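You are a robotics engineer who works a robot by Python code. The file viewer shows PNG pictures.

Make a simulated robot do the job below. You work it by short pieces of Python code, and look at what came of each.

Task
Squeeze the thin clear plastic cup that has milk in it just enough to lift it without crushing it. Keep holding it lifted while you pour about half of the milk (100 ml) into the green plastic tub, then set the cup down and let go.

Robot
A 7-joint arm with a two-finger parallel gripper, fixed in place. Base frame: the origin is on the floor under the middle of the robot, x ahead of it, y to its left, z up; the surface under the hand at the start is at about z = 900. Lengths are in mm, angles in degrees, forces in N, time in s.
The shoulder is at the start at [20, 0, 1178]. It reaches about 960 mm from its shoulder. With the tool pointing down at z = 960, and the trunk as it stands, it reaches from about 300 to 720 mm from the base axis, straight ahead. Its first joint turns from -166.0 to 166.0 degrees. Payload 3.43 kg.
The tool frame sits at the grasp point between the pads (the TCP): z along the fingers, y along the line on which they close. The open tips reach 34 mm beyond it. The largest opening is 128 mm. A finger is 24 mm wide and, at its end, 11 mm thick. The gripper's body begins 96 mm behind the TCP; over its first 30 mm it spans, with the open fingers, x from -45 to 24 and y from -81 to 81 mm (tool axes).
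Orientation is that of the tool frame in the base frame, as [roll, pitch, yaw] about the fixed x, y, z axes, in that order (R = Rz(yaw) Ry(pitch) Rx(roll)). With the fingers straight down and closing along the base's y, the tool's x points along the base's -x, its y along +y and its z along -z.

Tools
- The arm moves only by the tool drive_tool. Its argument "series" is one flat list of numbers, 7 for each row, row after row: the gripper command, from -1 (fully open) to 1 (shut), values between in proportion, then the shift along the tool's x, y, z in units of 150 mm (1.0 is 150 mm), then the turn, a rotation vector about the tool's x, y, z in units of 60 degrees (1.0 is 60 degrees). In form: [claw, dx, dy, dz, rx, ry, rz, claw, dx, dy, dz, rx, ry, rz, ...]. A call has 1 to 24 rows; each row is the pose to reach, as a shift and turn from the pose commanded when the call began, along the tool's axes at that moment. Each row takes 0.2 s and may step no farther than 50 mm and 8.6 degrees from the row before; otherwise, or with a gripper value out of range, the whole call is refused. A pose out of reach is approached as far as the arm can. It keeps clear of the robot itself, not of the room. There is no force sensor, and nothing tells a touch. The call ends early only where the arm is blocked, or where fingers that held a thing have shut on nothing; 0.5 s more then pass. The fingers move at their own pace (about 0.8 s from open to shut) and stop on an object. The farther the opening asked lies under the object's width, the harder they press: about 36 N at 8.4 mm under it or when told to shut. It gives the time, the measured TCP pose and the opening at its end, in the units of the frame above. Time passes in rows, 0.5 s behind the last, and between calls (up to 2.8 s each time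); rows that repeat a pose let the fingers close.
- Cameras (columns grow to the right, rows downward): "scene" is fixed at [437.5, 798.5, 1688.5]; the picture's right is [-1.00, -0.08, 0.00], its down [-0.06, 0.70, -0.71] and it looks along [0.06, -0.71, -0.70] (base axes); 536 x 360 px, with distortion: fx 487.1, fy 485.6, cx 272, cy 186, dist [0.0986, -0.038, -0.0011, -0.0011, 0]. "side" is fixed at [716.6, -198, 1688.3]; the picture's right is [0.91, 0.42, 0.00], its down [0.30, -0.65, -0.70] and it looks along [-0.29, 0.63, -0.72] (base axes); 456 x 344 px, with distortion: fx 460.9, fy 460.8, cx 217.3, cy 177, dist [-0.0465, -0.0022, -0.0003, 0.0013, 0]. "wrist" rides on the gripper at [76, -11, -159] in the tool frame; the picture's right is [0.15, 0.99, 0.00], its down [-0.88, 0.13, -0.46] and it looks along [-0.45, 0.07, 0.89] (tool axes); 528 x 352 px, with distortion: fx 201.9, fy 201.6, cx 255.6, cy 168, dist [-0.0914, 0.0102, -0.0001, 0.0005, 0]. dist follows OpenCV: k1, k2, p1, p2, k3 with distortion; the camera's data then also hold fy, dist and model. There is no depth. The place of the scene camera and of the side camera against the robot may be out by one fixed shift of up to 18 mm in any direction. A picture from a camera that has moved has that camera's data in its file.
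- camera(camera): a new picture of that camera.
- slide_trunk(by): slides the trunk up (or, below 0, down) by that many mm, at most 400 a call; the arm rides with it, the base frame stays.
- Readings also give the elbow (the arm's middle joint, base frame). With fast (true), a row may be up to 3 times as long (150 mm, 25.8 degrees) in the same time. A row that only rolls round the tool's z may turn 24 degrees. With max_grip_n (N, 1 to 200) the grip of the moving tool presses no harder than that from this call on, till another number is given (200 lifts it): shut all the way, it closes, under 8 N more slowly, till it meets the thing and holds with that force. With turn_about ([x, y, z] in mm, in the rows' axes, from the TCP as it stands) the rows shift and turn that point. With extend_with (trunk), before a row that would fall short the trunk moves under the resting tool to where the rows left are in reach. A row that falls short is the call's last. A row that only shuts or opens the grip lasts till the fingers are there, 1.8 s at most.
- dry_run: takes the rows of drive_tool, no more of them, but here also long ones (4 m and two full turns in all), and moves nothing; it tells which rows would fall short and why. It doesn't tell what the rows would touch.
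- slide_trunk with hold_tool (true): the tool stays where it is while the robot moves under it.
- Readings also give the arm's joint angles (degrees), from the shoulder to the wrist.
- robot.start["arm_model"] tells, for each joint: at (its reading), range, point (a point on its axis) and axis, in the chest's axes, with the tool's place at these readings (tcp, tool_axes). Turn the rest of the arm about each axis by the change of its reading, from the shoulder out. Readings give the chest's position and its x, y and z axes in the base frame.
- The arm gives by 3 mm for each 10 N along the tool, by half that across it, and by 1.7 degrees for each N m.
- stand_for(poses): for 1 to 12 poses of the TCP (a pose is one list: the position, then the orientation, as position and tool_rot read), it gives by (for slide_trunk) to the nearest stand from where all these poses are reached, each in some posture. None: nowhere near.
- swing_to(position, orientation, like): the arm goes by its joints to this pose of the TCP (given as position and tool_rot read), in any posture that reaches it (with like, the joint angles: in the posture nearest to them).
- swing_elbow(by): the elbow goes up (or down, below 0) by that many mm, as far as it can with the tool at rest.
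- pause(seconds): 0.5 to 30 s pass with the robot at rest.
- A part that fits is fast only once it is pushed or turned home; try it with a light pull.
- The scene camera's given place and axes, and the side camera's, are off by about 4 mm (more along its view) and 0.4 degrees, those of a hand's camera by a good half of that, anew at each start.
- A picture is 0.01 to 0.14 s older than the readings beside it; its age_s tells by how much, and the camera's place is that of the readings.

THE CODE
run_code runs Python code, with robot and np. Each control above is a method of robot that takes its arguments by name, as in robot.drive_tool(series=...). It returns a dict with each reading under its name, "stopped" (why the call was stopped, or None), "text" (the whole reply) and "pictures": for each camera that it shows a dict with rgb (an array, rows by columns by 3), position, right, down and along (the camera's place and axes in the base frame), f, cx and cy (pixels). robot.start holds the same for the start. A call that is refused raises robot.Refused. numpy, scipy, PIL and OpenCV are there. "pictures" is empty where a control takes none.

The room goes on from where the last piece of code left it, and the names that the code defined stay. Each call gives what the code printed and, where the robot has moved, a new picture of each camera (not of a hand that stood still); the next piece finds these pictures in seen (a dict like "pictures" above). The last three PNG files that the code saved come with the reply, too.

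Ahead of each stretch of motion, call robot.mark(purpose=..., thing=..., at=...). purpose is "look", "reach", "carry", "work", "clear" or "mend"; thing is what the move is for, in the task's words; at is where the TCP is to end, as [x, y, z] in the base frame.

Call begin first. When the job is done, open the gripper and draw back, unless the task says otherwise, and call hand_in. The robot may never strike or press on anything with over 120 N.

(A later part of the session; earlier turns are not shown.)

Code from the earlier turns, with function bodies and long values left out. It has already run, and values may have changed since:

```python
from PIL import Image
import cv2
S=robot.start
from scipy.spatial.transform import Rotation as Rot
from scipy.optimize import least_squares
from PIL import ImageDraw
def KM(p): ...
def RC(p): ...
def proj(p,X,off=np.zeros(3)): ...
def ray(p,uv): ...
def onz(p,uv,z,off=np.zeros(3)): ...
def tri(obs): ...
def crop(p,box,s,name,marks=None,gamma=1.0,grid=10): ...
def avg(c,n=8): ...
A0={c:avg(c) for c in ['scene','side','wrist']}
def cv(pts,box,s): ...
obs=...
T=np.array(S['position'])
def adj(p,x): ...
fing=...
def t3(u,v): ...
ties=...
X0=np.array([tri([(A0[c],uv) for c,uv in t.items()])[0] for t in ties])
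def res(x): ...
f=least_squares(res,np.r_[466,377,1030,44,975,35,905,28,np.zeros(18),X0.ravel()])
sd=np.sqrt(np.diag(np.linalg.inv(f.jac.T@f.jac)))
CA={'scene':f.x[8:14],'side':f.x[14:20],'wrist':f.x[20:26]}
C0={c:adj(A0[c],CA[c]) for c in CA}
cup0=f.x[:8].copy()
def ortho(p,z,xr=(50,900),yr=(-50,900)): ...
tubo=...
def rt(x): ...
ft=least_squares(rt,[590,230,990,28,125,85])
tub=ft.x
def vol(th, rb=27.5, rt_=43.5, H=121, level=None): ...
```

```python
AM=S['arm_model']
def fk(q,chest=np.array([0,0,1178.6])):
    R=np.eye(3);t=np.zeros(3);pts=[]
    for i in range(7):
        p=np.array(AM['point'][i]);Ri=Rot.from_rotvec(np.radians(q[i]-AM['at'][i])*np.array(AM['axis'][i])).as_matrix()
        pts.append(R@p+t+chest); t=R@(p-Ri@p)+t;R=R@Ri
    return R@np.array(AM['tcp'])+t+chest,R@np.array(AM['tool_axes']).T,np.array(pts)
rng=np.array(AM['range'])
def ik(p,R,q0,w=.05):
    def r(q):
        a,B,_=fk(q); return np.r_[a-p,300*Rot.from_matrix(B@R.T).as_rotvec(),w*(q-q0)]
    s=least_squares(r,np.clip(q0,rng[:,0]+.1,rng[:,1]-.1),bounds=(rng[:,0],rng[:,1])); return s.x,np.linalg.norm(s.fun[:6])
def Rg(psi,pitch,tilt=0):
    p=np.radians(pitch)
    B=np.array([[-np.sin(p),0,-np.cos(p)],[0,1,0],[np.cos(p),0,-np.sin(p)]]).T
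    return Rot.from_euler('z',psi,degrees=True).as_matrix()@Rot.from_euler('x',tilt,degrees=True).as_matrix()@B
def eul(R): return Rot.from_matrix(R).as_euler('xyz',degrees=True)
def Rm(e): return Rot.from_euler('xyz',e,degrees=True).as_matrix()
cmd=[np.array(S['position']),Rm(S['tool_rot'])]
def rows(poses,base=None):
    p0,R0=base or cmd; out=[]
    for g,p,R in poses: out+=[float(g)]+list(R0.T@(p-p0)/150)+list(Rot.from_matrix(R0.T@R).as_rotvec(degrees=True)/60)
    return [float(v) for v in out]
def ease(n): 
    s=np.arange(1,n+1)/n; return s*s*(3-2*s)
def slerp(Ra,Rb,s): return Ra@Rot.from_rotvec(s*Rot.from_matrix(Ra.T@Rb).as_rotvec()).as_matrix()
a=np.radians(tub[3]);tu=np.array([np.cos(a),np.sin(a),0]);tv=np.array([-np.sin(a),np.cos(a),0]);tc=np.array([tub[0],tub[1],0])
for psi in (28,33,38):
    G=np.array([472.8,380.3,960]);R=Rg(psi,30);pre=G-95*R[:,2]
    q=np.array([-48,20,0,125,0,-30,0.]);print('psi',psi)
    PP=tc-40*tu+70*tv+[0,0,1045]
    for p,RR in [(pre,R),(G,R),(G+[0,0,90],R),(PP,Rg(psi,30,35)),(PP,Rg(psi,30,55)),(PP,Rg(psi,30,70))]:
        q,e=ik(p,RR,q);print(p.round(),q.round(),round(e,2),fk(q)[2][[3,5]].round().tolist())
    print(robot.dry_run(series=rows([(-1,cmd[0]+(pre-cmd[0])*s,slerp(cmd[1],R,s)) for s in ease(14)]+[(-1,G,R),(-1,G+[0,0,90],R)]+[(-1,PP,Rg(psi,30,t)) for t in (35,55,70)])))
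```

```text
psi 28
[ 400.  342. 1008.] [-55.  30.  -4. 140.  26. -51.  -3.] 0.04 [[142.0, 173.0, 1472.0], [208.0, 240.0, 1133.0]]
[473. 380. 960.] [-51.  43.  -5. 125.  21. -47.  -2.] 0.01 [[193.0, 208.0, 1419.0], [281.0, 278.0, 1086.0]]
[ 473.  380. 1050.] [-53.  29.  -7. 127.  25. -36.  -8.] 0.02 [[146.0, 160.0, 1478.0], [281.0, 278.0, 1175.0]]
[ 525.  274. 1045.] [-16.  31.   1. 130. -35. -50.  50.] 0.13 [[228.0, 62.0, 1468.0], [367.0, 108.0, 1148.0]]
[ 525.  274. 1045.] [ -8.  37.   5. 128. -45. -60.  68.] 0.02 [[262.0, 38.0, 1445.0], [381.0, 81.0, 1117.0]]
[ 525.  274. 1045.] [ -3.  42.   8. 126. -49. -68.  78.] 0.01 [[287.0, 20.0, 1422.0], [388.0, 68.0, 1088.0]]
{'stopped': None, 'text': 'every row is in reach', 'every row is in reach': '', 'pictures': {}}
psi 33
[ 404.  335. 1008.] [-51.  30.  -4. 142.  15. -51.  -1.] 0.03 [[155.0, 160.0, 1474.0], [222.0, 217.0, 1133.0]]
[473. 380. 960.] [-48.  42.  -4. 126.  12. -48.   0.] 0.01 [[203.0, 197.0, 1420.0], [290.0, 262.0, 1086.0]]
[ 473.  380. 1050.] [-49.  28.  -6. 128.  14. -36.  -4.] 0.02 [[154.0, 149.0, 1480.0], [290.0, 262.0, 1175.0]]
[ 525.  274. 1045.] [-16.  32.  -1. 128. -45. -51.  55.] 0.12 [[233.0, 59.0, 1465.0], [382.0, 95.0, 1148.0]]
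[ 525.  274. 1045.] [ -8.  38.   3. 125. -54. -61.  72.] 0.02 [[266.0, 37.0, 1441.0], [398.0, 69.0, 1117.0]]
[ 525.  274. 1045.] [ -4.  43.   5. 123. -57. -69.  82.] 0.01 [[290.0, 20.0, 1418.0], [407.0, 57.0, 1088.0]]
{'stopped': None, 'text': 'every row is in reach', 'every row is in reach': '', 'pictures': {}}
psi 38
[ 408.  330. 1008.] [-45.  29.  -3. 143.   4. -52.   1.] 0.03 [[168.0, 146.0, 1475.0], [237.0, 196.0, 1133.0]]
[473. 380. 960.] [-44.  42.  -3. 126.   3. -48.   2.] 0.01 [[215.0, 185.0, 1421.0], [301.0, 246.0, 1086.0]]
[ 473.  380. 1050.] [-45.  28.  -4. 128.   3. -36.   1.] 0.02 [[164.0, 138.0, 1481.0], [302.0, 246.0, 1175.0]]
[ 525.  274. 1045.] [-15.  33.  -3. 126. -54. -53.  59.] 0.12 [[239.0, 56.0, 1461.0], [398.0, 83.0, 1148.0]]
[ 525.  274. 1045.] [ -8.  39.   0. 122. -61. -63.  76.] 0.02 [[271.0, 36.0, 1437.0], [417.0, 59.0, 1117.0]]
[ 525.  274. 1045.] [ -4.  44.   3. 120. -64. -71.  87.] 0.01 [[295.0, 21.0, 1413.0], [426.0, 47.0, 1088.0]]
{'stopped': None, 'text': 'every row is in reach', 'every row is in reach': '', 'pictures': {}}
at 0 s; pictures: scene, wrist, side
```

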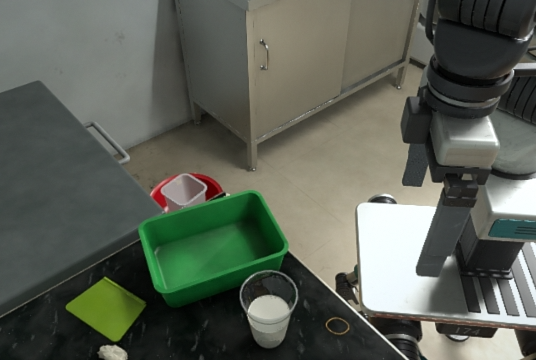

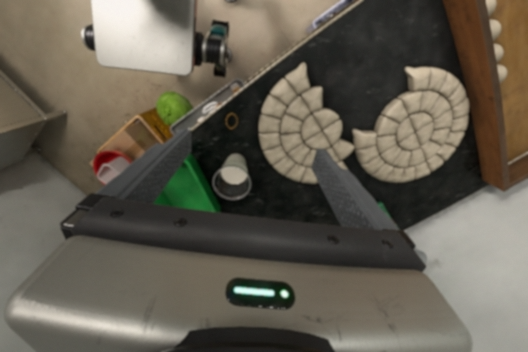

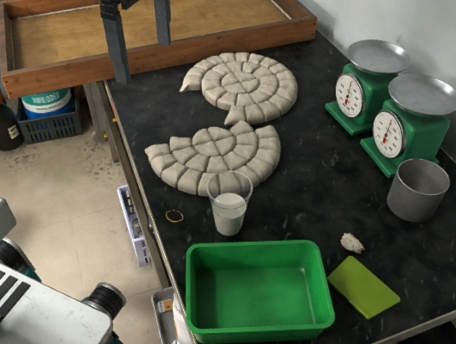

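```python
def boxpts(xr,yr,zr,st=5):
    g=np.array(np.meshgrid(*[np.linspace(a,b,max(2,int(abs(b-a)/st)+1)) for a,b in (xr,yr,zr)])).reshape(3,-1).T; return g
def hand(w):
    h=w/2; d={}
    d['fing']=np.vstack([boxpts((-12,12),(s*h,s*(h+11)),(-10,34)) for s in(-1,1)]+[boxpts((-14,14),(s*h,s*(h+17)),(-96,-10)) for s in(-1,1)])
    d['body']=np.vstack([boxpts((-45,24),(-81,81),(-126,-96),8),boxpts((-45,36),(-105,105),(-190,-122),8)])
    d['cam']=boxpts((30,105),(-55,35),(-190,-140),8)
    return d
def clear(p,R,w,cupxy=(472.8,380.3)):
    o={}
    for k,H in hand(w).items():
        X=p+H@R.T
        r=np.hypot(X[:,0]-cupxy[0],X[:,1]-cupxy[1]); dr=r-(28.5+np.clip(X[:,2]-899,0,123)*17.5/123); dc=np.hypot(np.maximum(dr,0),np.maximum(X[:,2]-1024,0)).min()
        u=abs((X-tc)@tu)-tub[4];v=abs((X-tc)@tv)-tub[5]; dt=np.sqrt(np.maximum(u,0)**2+np.maximum(v,0)**2+np.maximum(X[:,2]-974,0)**2).min()
        dd=np.hypot(np.maximum(np.hypot(X[:,0]-334,X[:,1]-591)-172,0),np.maximum(X[:,2]-930,0)).min()
        o[k]=[round(dc),round(dt),round(dd),round(X[:,2].min()-900)]
    return o
PSI,PIT=33,30
G=np.array([472.8,380.3,960]);R0=Rg(PSI,PIT);pre=G-85*R0[:,2]+[0,0,8]
q1,e=ik(pre,R0,np.array([-49,30,0,140,12,-50,0.]));q0=np.array(S['joint angles']);print(q1,e,pre)
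for s in np.linspace(0,1,11):
    p,R,_=fk(q0+(q1-q0)*s);print(p.round(),clear(p,R,128))
for s in (.3,.6,1): print(clear(pre+(G-pre)*s,R0,128-24*s))
for t in (0,30,55,70): print(t,clear(tc-40*tu+70*tv+[0,0,1045],Rg(PSI,PIT,t),72))
```

```text
[-48.69660438  29.455548    -2.08068664 140.55337821  15.01678059 -50.0512403   -1.82913523] 0.004491844689812718 [ 411.06364853  340.20794458 1010.5       ]
[ 290.  408. 1278.] {'fing': [255, 313, 314, 344], 'body': [362, 420, 444, 474], 'cam': [428, 489, 488, 518]}
[ 308.  435. 1230.] {'fing': [193, 267, 263, 288], 'body': [304, 367, 392, 416], 'cam': [370, 434, 436, 459]}
[ 324.  455. 1184.] {'fing': [137, 232, 208, 235], 'body': [249, 320, 337, 360], 'cam': [313, 382, 379, 399]}
[ 340.  468. 1142.] {'fing': [90, 207, 159, 189], 'body': [200, 278, 284, 308], 'cam': [261, 332, 322, 342]}
[ 355.  473. 1105.] {'fing': [52, 187, 118, 148], 'body': [157, 237, 239, 261], 'cam': [214, 287, 270, 287]}
[ 369.  470. 1073.] {'fing': [24, 167, 86, 115], 'body': [119, 195, 202, 221], 'cam': [175, 244, 225, 236]}
[ 382.  458. 1047.] {'fing': [4, 140, 66, 90], 'body': [90, 156, 175, 187], 'cam': [145, 206, 190, 190]}
[ 394.  438. 1027.] {'fing': [0, 111, 63, 73], 'body': [75, 124, 156, 161], 'cam': [129, 173, 161, 152]}
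[ 403.  411. 1014.] {'fing': [0, 80, 66, 66], 'body': [77, 100, 142, 144], 'cam': [130, 148, 143, 122]}
[ 409.  378. 1008.] {'fing': [0, 48, 56, 69], 'body': [91, 86, 129, 136], 'cam': [144, 136, 145, 100]}
[ 411.  340. 1010.] {'fing': [31, 20, 54, 83], 'body': [113, 95, 127, 138], 'cam': [167, 141, 167, 90]}
{'fing': [21, 20, 39, 68], 'body': [86, 69, 106, 123], 'cam': [143, 115, 146, 74]}
{'fing': [17, 19, 26, 53], 'body': [60, 43, 87, 107], 'cam': [120, 90, 127, 59]}
{'fing': [12, 23, 19, 33], 'body': [24, 15, 62, 87], 'cam': [93, 58, 102, 39]}
0 {'fing': [25, 44, 175, 118], 'body': [85, 98, 192, 172], 'cam': [142, 96, 231, 124]}
30 {'fing': [27, 24, 184, 98], 'body': [116, 52, 240, 118], 'cam': [155, 82, 236, 99]}
55 {'fing': [45, 17, 202, 91], 'body': [133, 20, 268, 76], 'cam': [163, 67, 247, 88]}
70 {'fing': [57, 17, 198, 91], 'body': [137, 0, 266, 57], 'cam': [166, 56, 247, 86]}
at 0 s; pictures: none, as the robot has not moved
```

```python
fw=np.array([np.cos(np.radians(PSI)),np.sin(np.radians(PSI)),0]);lf=np.array([-fw[1],fw[0],0]);up=np.array([0,0,1.])
for back,z,pit in [(70,1075,36),(75,1065,36),(65,1085,36)]:
    via=G-back*fw;via[2]=z;Rv=Rg(PSI,pit)
    q1,e=ik(via,Rv,np.array([-47,22,0,135,12,-30,0.]));print(back,z,q1.round(),e)
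    for s in np.linspace(.5,1,6):
        p,R,_=fk(q0+(q1-q0)*s);print(p.round(),clear(p,R,128))
```

```text
70 1075 [-51.  15.  -5. 137.  21. -27. -10.] 0.03558829048405754
[ 350.  456. 1133.] {'fing': [69, 190, 147, 175], 'body': [182, 247, 266, 284], 'cam': [236, 297, 294, 302]}
[ 365.  447. 1113.] {'fing': [44, 168, 131, 156], 'body': [158, 217, 245, 258], 'cam': [209, 263, 265, 266]}
[ 379.  431. 1098.] {'fing': [21, 142, 124, 144], 'body': [141, 189, 231, 237], 'cam': [190, 232, 241, 234]}
[ 393.  408. 1086.] {'fing': [14, 114, 131, 138], 'body': [134, 166, 219, 223], 'cam': [180, 205, 219, 207]}
[ 405.  378. 1078.] {'fing': [15, 87, 124, 138], 'body': [137, 152, 205, 214], 'cam': [181, 186, 208, 186]}
[ 414.  342. 1075.] {'fing': [41, 74, 116, 145], 'body': [145, 152, 192, 212], 'cam': [189, 180, 210, 172]}
75 1065 [-50.  16.  -4. 139.  20. -29.  -9.] 0.028596826085025073
[ 350.  456. 1125.] {'fing': [62, 186, 139, 168], 'body': [176, 241, 259, 276], 'cam': [229, 291, 287, 295]}
[ 364.  446. 1105.] {'fing': [36, 163, 123, 148], 'body': [151, 210, 238, 249], 'cam': [203, 257, 258, 257]}
[ 378.  430. 1088.] {'fing': [13, 137, 116, 134], 'body': [134, 181, 222, 228], 'cam': [184, 226, 233, 224]}
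[ 391.  406. 1076.] {'fing': [3, 107, 124, 127], 'body': [129, 158, 210, 213], 'cam': [175, 200, 212, 197]}
[ 402.  376. 1068.] {'fing': [7, 79, 114, 128], 'body': [134, 144, 196, 204], 'cam': [178, 182, 202, 176]}
[ 410.  339. 1065.] {'fing': [39, 64, 106, 135], 'body': [144, 145, 184, 202], 'cam': [188, 178, 206, 162]}
65 1085 [-51.  14.  -6. 136.  22. -25. -12.] 0.044238357166169306
[ 350.  457. 1140.] {'fing': [75, 195, 154, 182], 'body': [189, 254, 273, 291], 'cam': [242, 303, 301, 310]}
[ 365.  449. 1122.] {'fing': [51, 173, 139, 165], 'body': [165, 224, 253, 266], 'cam': [216, 270, 272, 274]}
[ 380.  433. 1107.] {'fing': [30, 148, 133, 153], 'body': [147, 197, 239, 246], 'cam': [196, 238, 249, 243]}
[ 395.  411. 1096.] {'fing': [24, 120, 139, 148], 'body': [139, 174, 228, 232], 'cam': [185, 210, 227, 216]}
[ 408.  381. 1088.] {'fing': [24, 95, 134, 148], 'body': [142, 160, 215, 224], 'cam': [185, 190, 214, 196]}
[ 418.  345. 1085.] {'fing': [45, 83, 126, 155], 'body': [148, 159, 201, 222], 'cam': [191, 181, 214, 182]}
at 0 s; pictures: none, as the robot has not moved
```

```python
via=G-68*fw;via[2]=1100;Rv=Rg(PSI,37)
q1,e=ik(via,Rv,np.array([-45,15,0,135,12,-25,0.]));print(q1.round())
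print([clear(*fk(q0+(q1-q0)*s)[:2],128)['fing'][0] for s in np.linspace(.5,1,11)])
robot.mark(purpose='reach',thing='thin clear plastic cup with milk',at=[float(v) for v in G])
r=robot.swing_to(position=[float(v) for v in via],orientation=[float(v) for v in eul(Rv)],like=[float(v) for v in q1]);print(r['text'])
cmd=[via.copy(),Rv.copy()];print(via,eul(Rv))
```

```text
[-52.  11.  -6. 136.  26. -21. -16.]
[90, 78, 67, 55, 46, 41, 39, 39, 40, 45, 57]
t: 3.1
position: [414.9, 343.5, 1100.1]
tool_rot: [-179.9, 53.3, -146.9]
grip_width: 128.1
joint angles: [-52.4, 11.1, -7.0, 135.8, 26.2, -21.2, -16.0]
elbow: [86.8, 82.2, 1524.0]
trunk travel left (down, up): [-242.0, 83.0]
chest position: [-0.2, -0.2, 1178.3]
chest axes: [[1.0, 0.0, 0.0001], [0.0, 1.0, 0.0], [-0.0001, 0.0, 1.0]]
[ 415.77040138  343.26454562 1100.        ] [-180.   53. -147.]
at 3 s; pictures: scene, wrist, side
```

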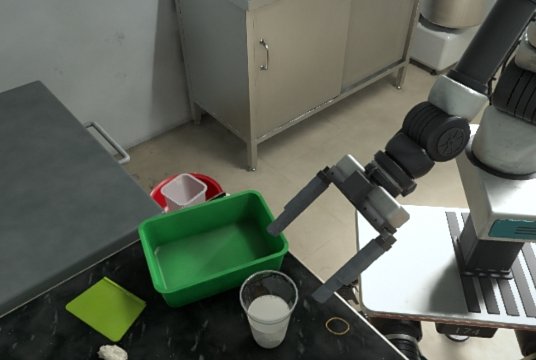

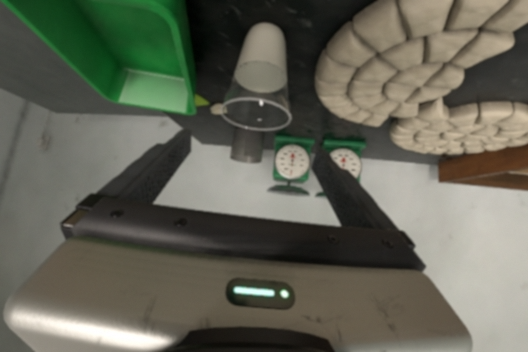

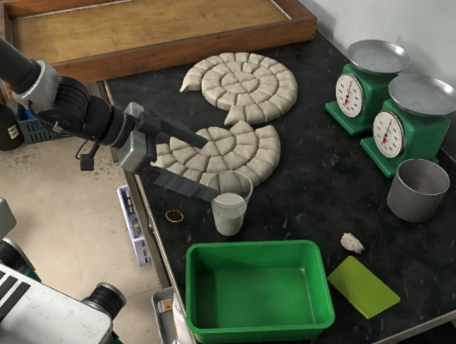

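```python
r1=r;A1={c:avg(c,4) for c in ['scene','side','wrist']}
def circ(c,z,rad,n=48): 
    t=np.linspace(0,2*np.pi,n,endpoint=False);return np.c_[c[0]+rad*np.cos(t),c[1]+rad*np.sin(t),np.full(n,z)]
cc=np.vstack([circ(cup0,cup0[2+2*i],cup0[3+2*i]) for i in range(3)])
crop(A1['wrist'],(205,12,315,142),9,'a.png',marks=[(proj(A1['wrist'],cc),'red')],gamma=.8)
tips=np.array([[sx*12,sy*yy,34] for sy in(-1,1) for yy in (64,75) for sx in (-1,1)])
TW=np.array(r['position'])+tips@Rm(r['tool_rot']).T
crop(A1['wrist'],(150,115,350,185),7,'b.png',marks=[(proj(A1['wrist'],TW),'red')],gamma=.6)
crop(A1['scene'],(250,200,360,320),8,'c.png',marks=[(proj(adj(A1['scene'],CA['scene']),TW),'red')],gamma=.7)
```

```text
at 3 s; pictures: a.png, b.png, c.png
```

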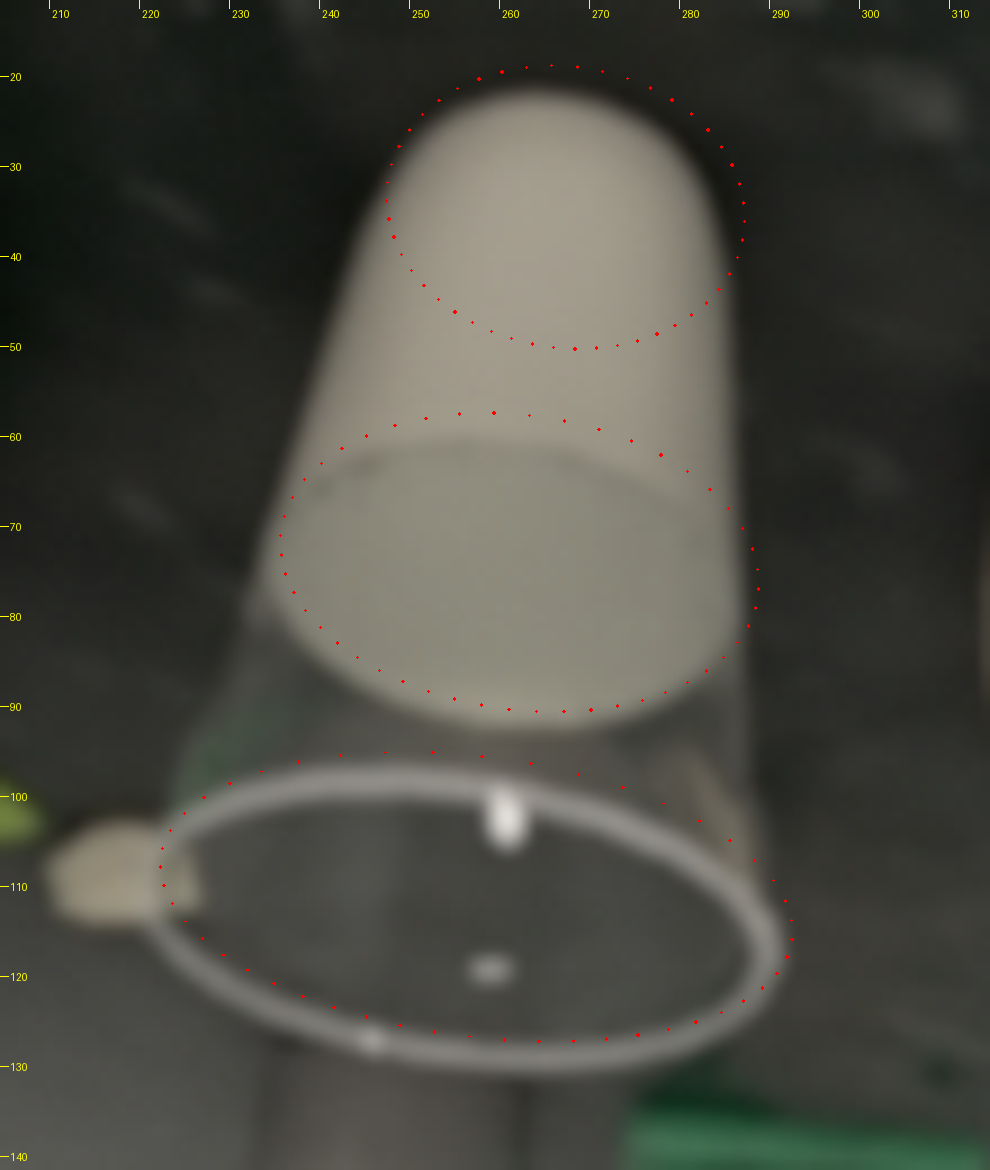

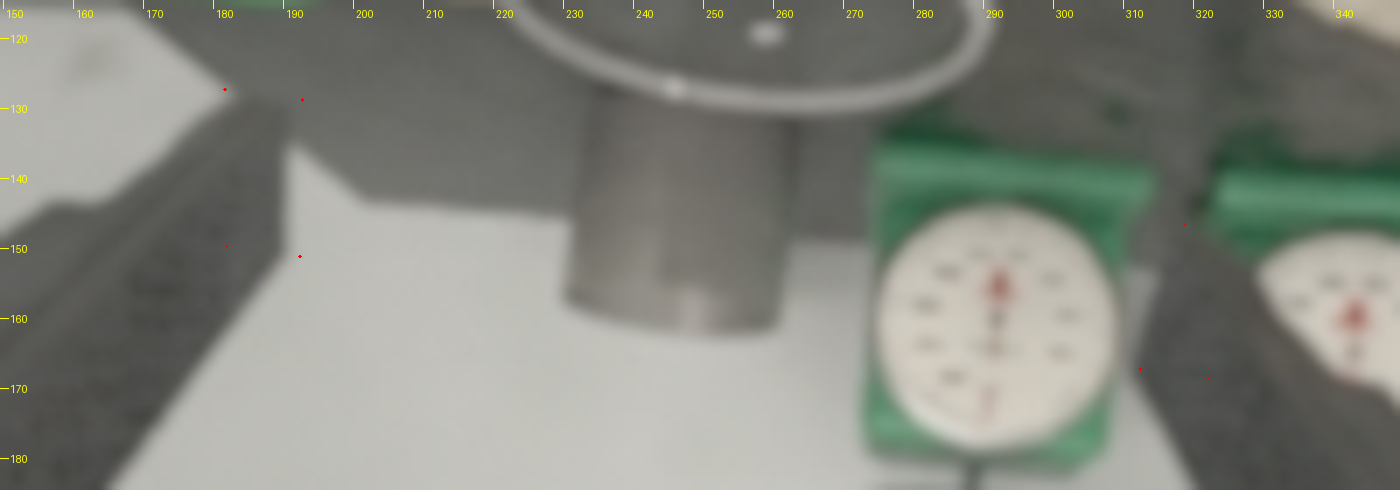

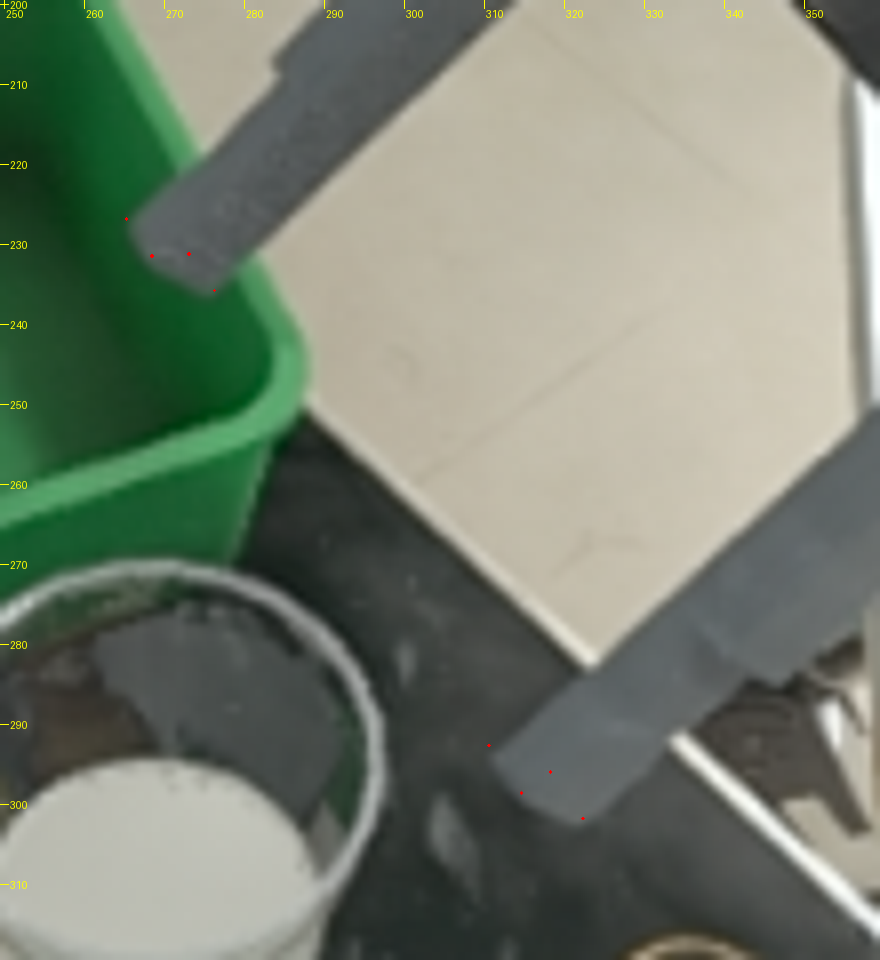

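```python
def go(poses,**k):
    global cmd
    r=robot.drive_tool(series=rows(poses),**k);print(r['text']); 
    if r['stopped']: print('STOPPED',r['stopped'])
    cmd=[np.array(poses[-1][1],float),poses[-1][2]];print('cmd',cmd[0].round(1),eul(cmd[1]).round(1));return r
def gw(w): return 1-w/64
G=np.array([473.6,380.8,960.]);ctrl=G-58*R0[:,2]+[0,0,8]
ps=[(gw(128-32*s*s),(1-s)**2*via+2*s*(1-s)*ctrl+s*s*G,slerp(Rv,R0,s)) for s in ease(10)]
for g,p,R in ps: print(p.round(),clear(p,R,64*(1-g),G[:2]))
r=go(ps)
A2={c:avg(c,4) for c in ['scene','side','wrist']}
cc=np.vstack([circ(G,z,rad) for z,rad in [(1024,44.7),(968,35.7),(901,28)]])
crop(A2['wrist'],(170,70,340,260),6,'a.png',marks=[(proj(A2['wrist'],cc),'red')],gamma=.8)
```

```text
[ 417.  344. 1094.] {'fing': [53, 92, 135, 164], 'body': [157, 170, 211, 233], 'cam': [200, 190, 224, 194]}
[ 419.  346. 1079.] {'fing': [41, 78, 120, 150], 'body': [144, 154, 196, 217], 'cam': [188, 178, 210, 177]}
[ 424.  348. 1059.] {'fing': [28, 59, 100, 129], 'body': [127, 132, 174, 195], 'cam': [171, 160, 192, 154]}
[ 430.  353. 1036.] {'fing': [18, 39, 77, 107], 'body': [107, 107, 149, 170], 'cam': [153, 140, 171, 129]}
[ 438.  358. 1014.] {'fing': [17, 27, 56, 85], 'body': [87, 81, 125, 146], 'cam': [136, 119, 152, 103]}
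[447. 364. 994.] {'fing': [16, 23, 38, 66], 'body': [68, 58, 103, 126], 'cam': [121, 99, 135, 81]}
[457. 370. 979.] {'fing': [14, 23, 26, 51], 'body': [51, 39, 85, 109], 'cam': [109, 82, 122, 63]}
[465. 375. 968.] {'fing': [11, 25, 22, 41], 'body': [37, 25, 72, 97], 'cam': [101, 69, 111, 50]}
[471. 379. 962.] {'fing': [9, 27, 22, 35], 'body': [28, 17, 64, 90], 'cam': [95, 61, 104, 42]}
[474. 381. 960.] {'fing': [8, 27, 23, 33], 'body': [24, 15, 62, 87], 'cam': [93, 58, 102, 39]}
t: 5.9
position: [473.0, 381.8, 963.3]
tool_rot: [-179.9, 59.9, -147.1]
grip_width: 95.1
joint angles: [-45.7, 41.8, -1.5, 125.6, 13.3, -47.3, -2.3]
elbow: [208.0, 189.5, 1422.1]
joints allow a turn about the tool's z of: [280.0, -250.0]
trunk travel left (down, up): [-242.0, 83.0]
chest position: [-0.2, -0.2, 1178.3]
chest axes: [[1.0, 0.0, 0.0], [0.0, 1.0, 0.0], [0.0, 0.0, 1.0]]
cmd [473.6 380.8 960. ] [-180.   60. -147.]
at 6 s; pictures: scene, wrist, side, a.png
```

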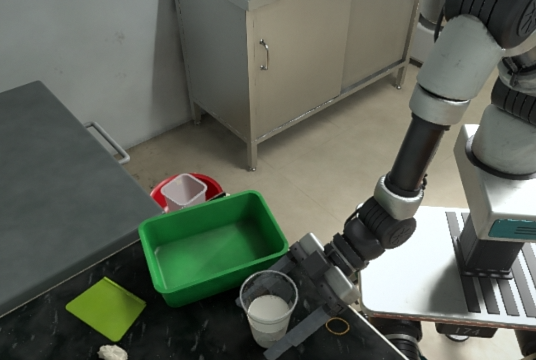

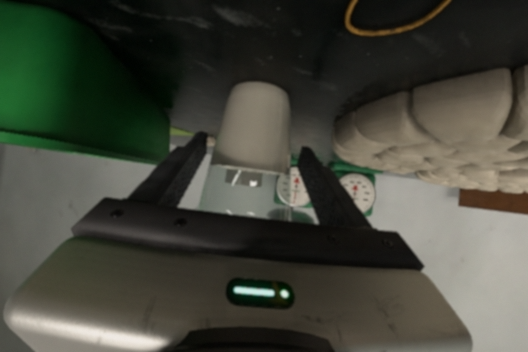

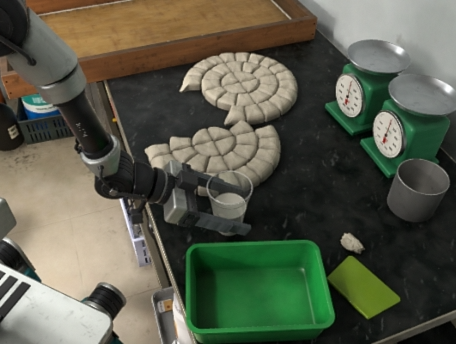

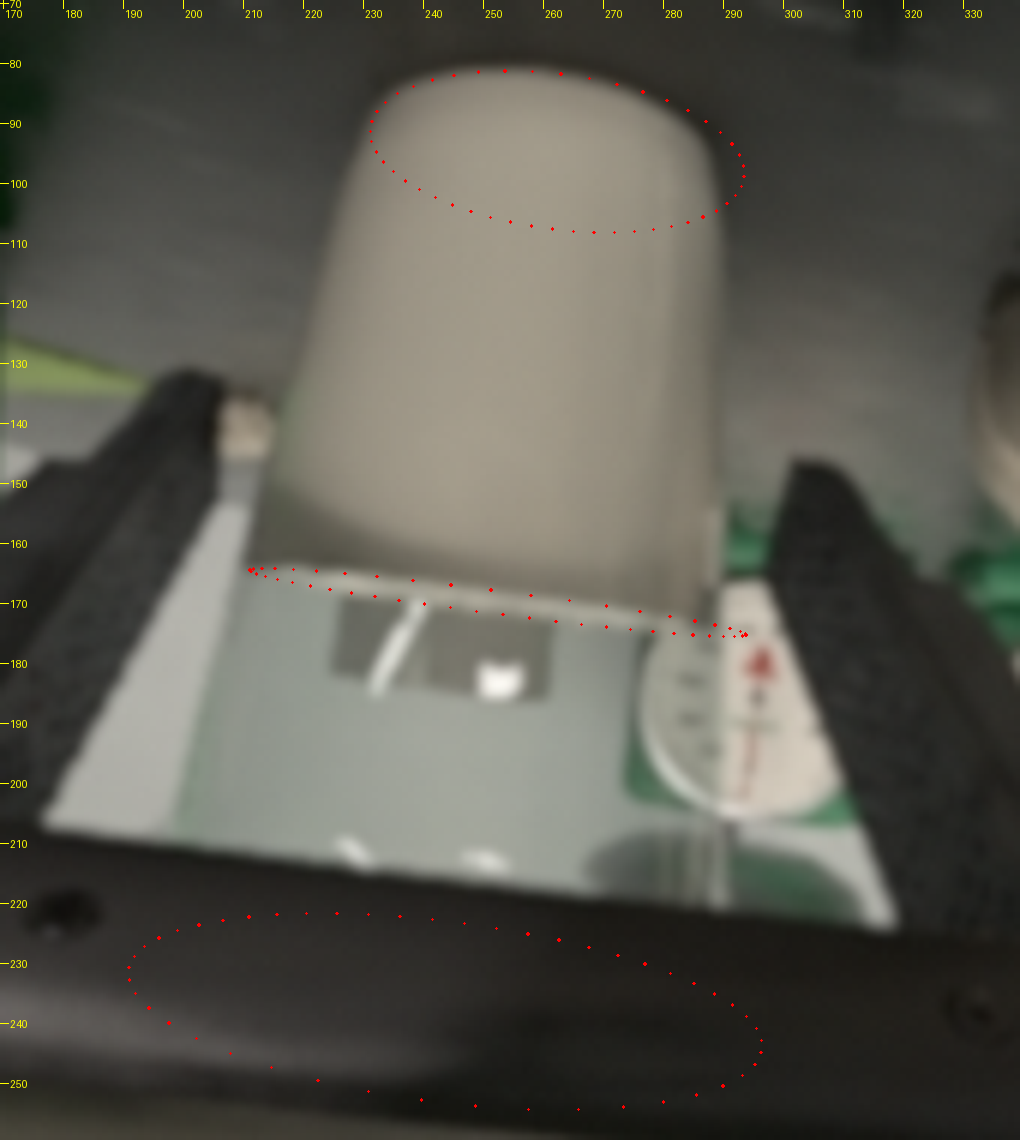

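```python
r2=r
Rw0=RC(S['pictures']['wrist']).T; 
RCT=np.array([[0.15,0.99,0],[-0.88,0.13,-0.46],[-0.45,0.07,0.89]]).T
est=[]
for rr,p in [(S,A0['wrist']),(r1,A1['wrist']),(r2,A2['wrist']),(r2,seen['wrist'])]:
    R=Rm(rr['tool_rot']);print(R.T@(p['position']-rr['position']),p['position']);est.append(R.T@RC(p).T)
a=crop(A2['side'],(120,140,280,280),7,'a.png',gamma=.7)
b=crop(A2['scene'],(220,210,380,360),7,'b.png',gamma=.7)
d=np.abs(A2['side']['rgb']-A0['side']['rgb']);crop(np.clip(d*5,0,255),(0,0,456,344),2,'c.png',grid=0)
```

```text
[  76.2         -10.62317432 -158.61878252] [ 213.4  397.  1435.9]
[  74.98007414  -11.06117459 -158.4702461 ] [ 276.8  240.6 1134.7]
[  77.09880463  -10.26809296 -158.10882515] [331.1 278.1 975.9]
[  77.09880463  -10.26809296 -158.10882515] [331.1 278.1 975.9]
at 6 s; pictures: a.png, b.png, c.png
```

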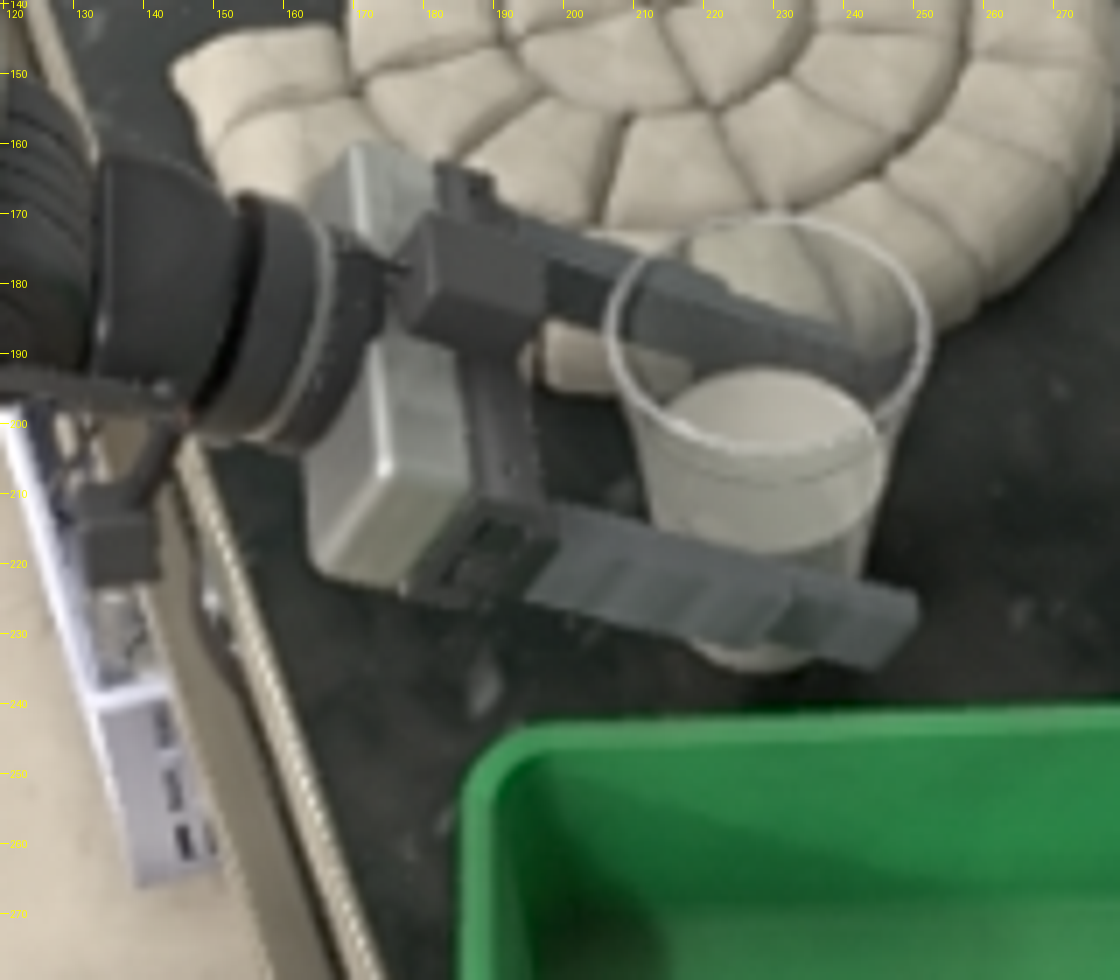

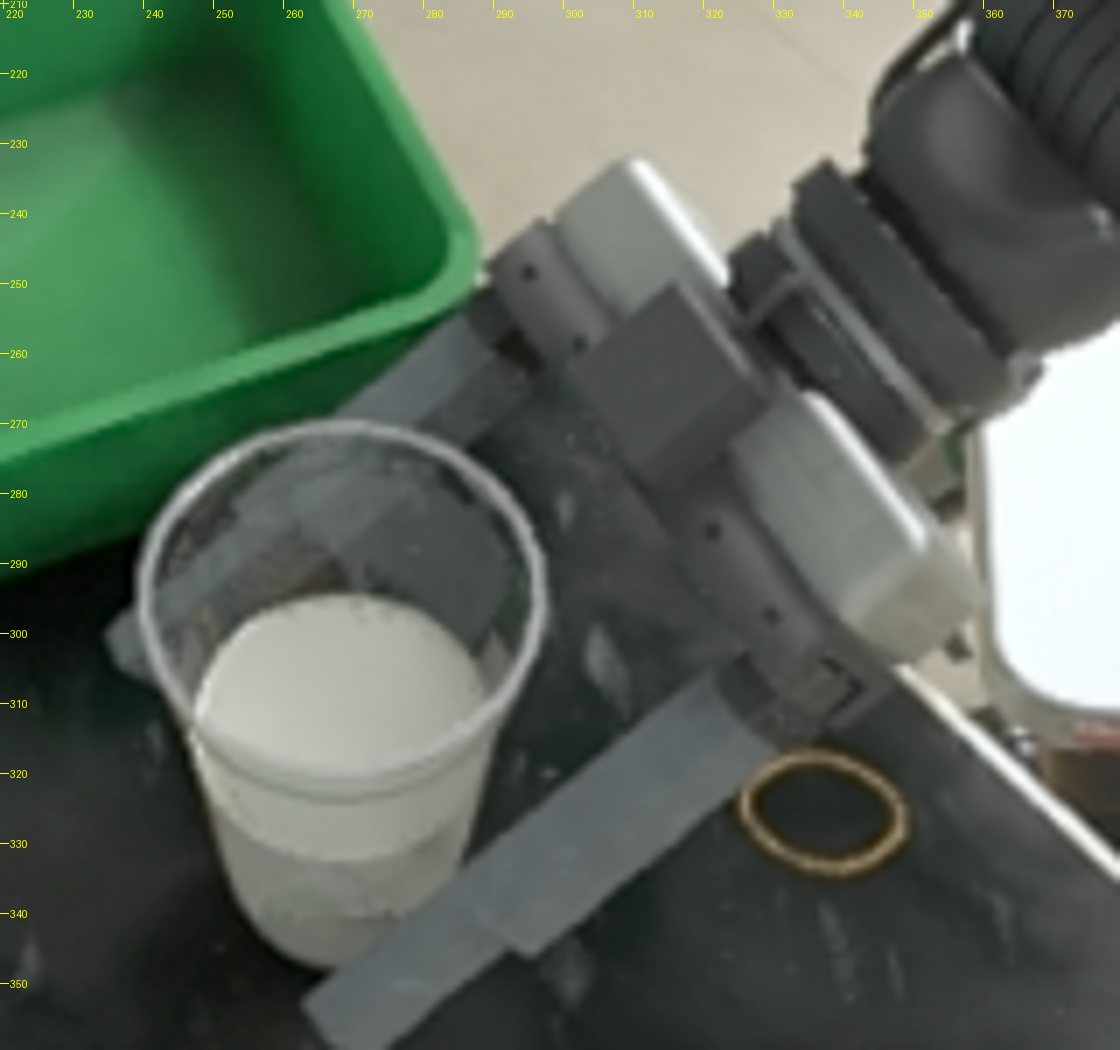

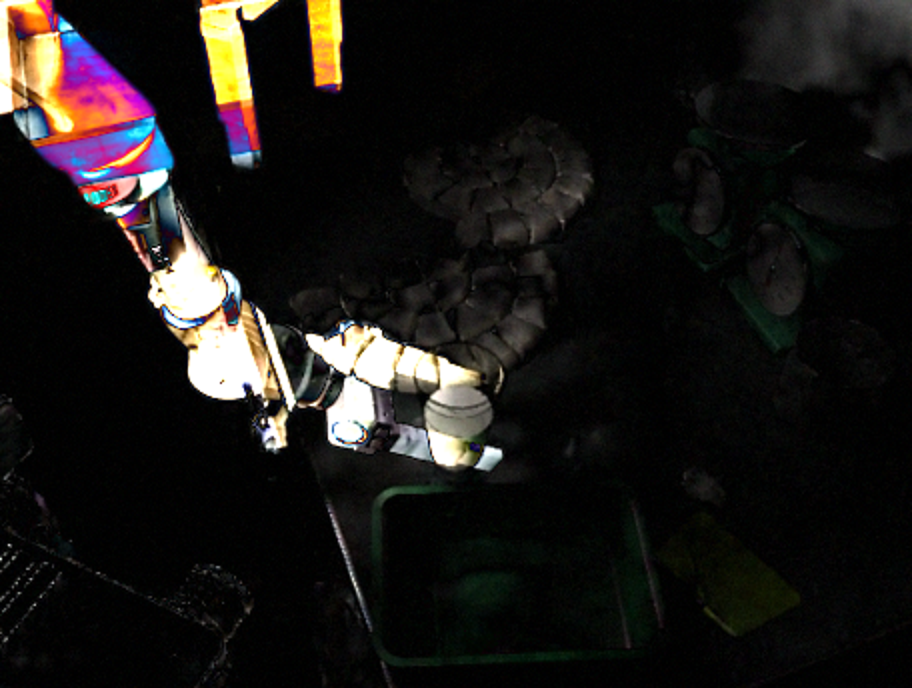

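```python
G2=G-1.8*lf
r=go([(gw(95),G2,R0),(1,G2,R0)],max_grip_n=3.5);r3=r
A3={c:avg(c,4) for c in ['scene','side','wrist']}
crop(A3['wrist'],(170,70,340,260),6,'a.png',gamma=.8)
crop(A3['scene'],(220,240,340,360),8,'b.png',gamma=.7)
```

```text
t: 8.2
position: [474.6, 380.3, 960.9]
tool_rot: [-180.0, 59.7, -147.1]
grip_width: 72.7
joint angles: [-45.3, 42.0, -1.5, 125.7, 12.7, -47.6, -2.0]
elbow: [208.5, 191.6, 1421.6]
joints allow a turn about the tool's z of: [280.0, -250.0]
trunk travel left (down, up): [-242.0, 83.0]
chest position: [-0.2, -0.2, 1178.3]
chest axes: [[1.0, 0.0, 0.0], [0.0, 1.0, 0.0], [0.0, 0.0, 1.0]]
cmd [474.6 379.3 960. ] [-180.   60. -147.]
at 8 s; pictures: scene, wrist, side, a.png, b.png
```

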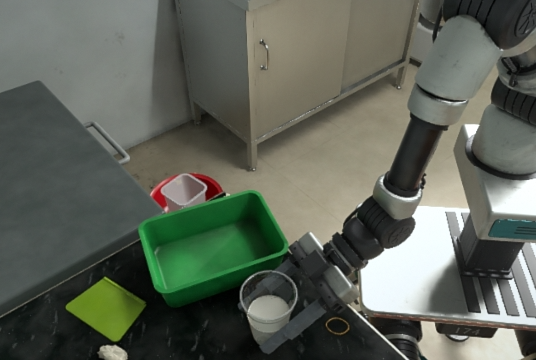

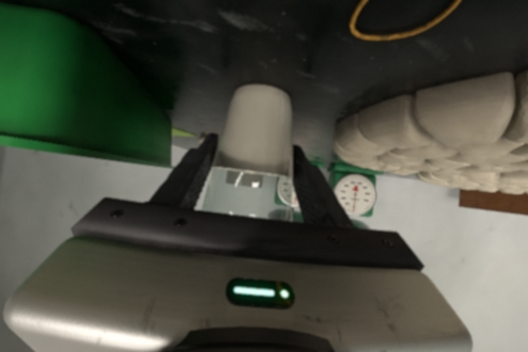

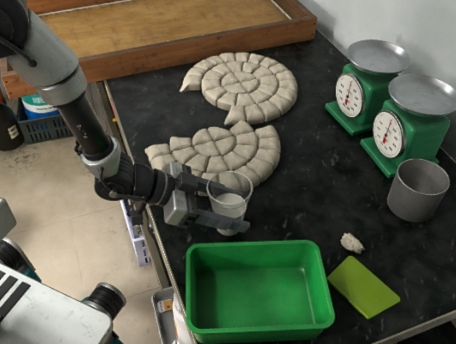

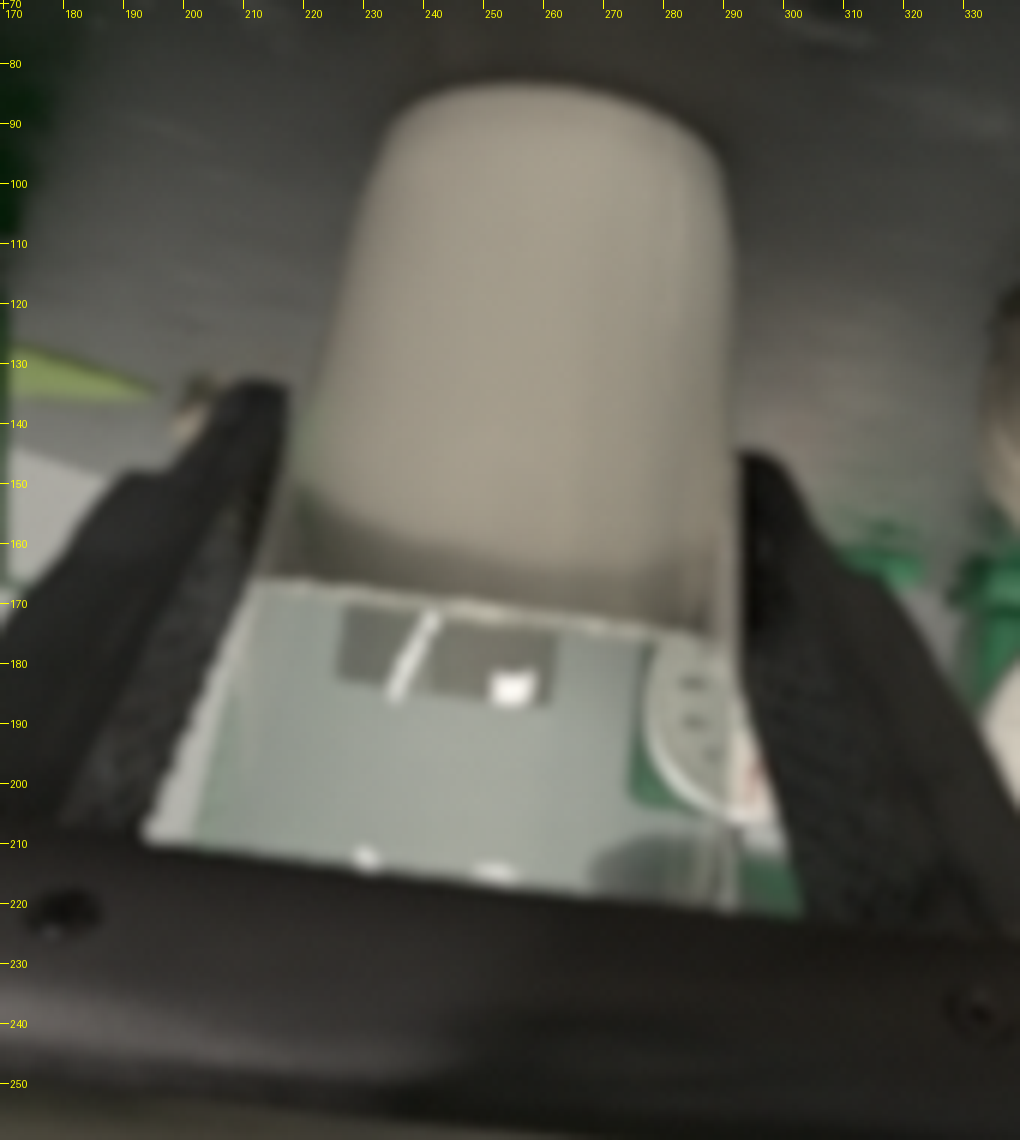

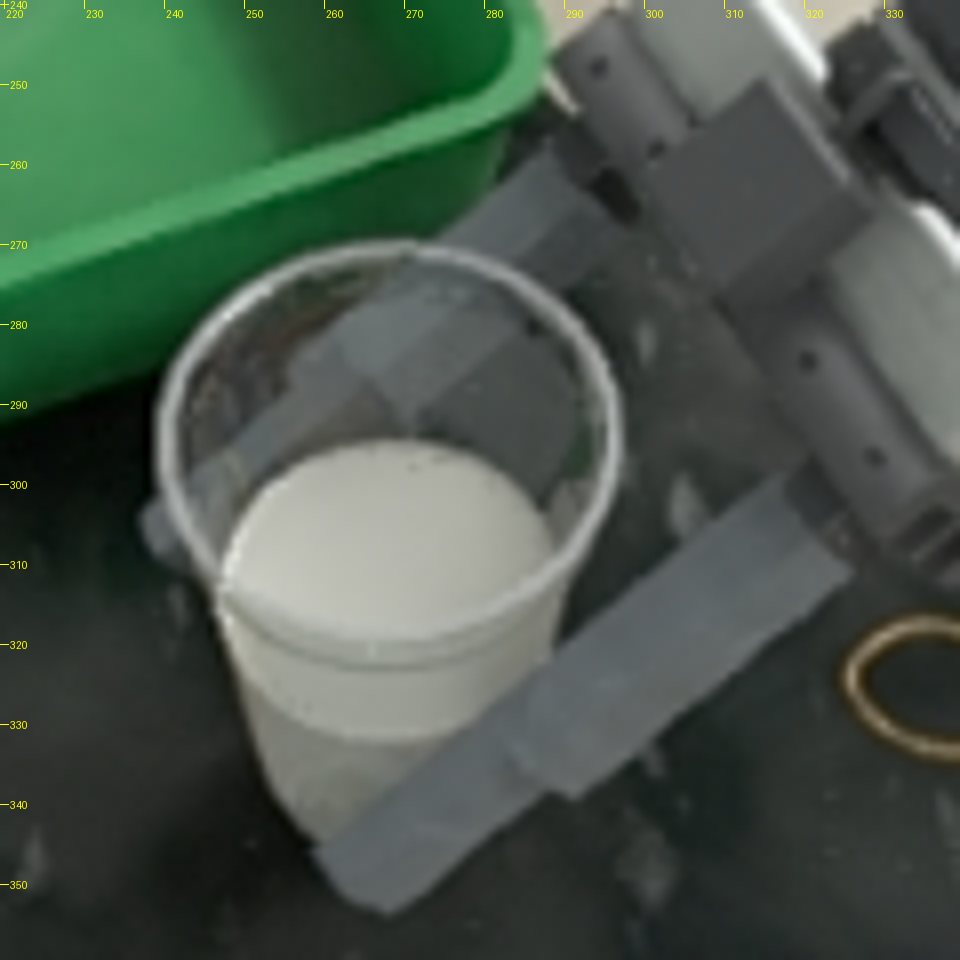

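```python
PP=tc-42*tu+72*tv+[0,0,1045]
robot.mark(purpose='carry',thing='thin clear plastic cup with milk',at=[float(v) for v in PP])
r=go([(1,G2+up*30*s,R0) for s in ease(5)]);r4=r
A4={c:avg(c,4) for c in ['scene','side','wrist']}
crop(A4['wrist'],(170,70,340,260),6,'a.png',gamma=.8)
crop(A4['scene'],(220,240,340,360),8,'b.png',gamma=.7)
```

```text
t: 9.7
position: [474.5, 379.1, 990.9]
tool_rot: [180.0, 59.8, -147.2]
grip_width: 72.3
joint angles: [-45.3, 37.1, -1.7, 126.8, 13.2, -43.9, -3.0]
elbow: [196.4, 173.4, 1441.5]
joints allow a turn about the tool's z of: [290.0, -260.0]
trunk travel left (down, up): [-242.0, 83.0]
chest position: [-0.1, -0.1, 1178.3]
chest axes: [[1.0, 0.0, -0.0001], [0.0, 1.0, -0.0001], [0.0001, 0.0001, 1.0]]
cmd [474.6 379.3 990. ] [-180.   60. -147.]
at 10 s; pictures: scene, wrist, side, a.png, b.png
```

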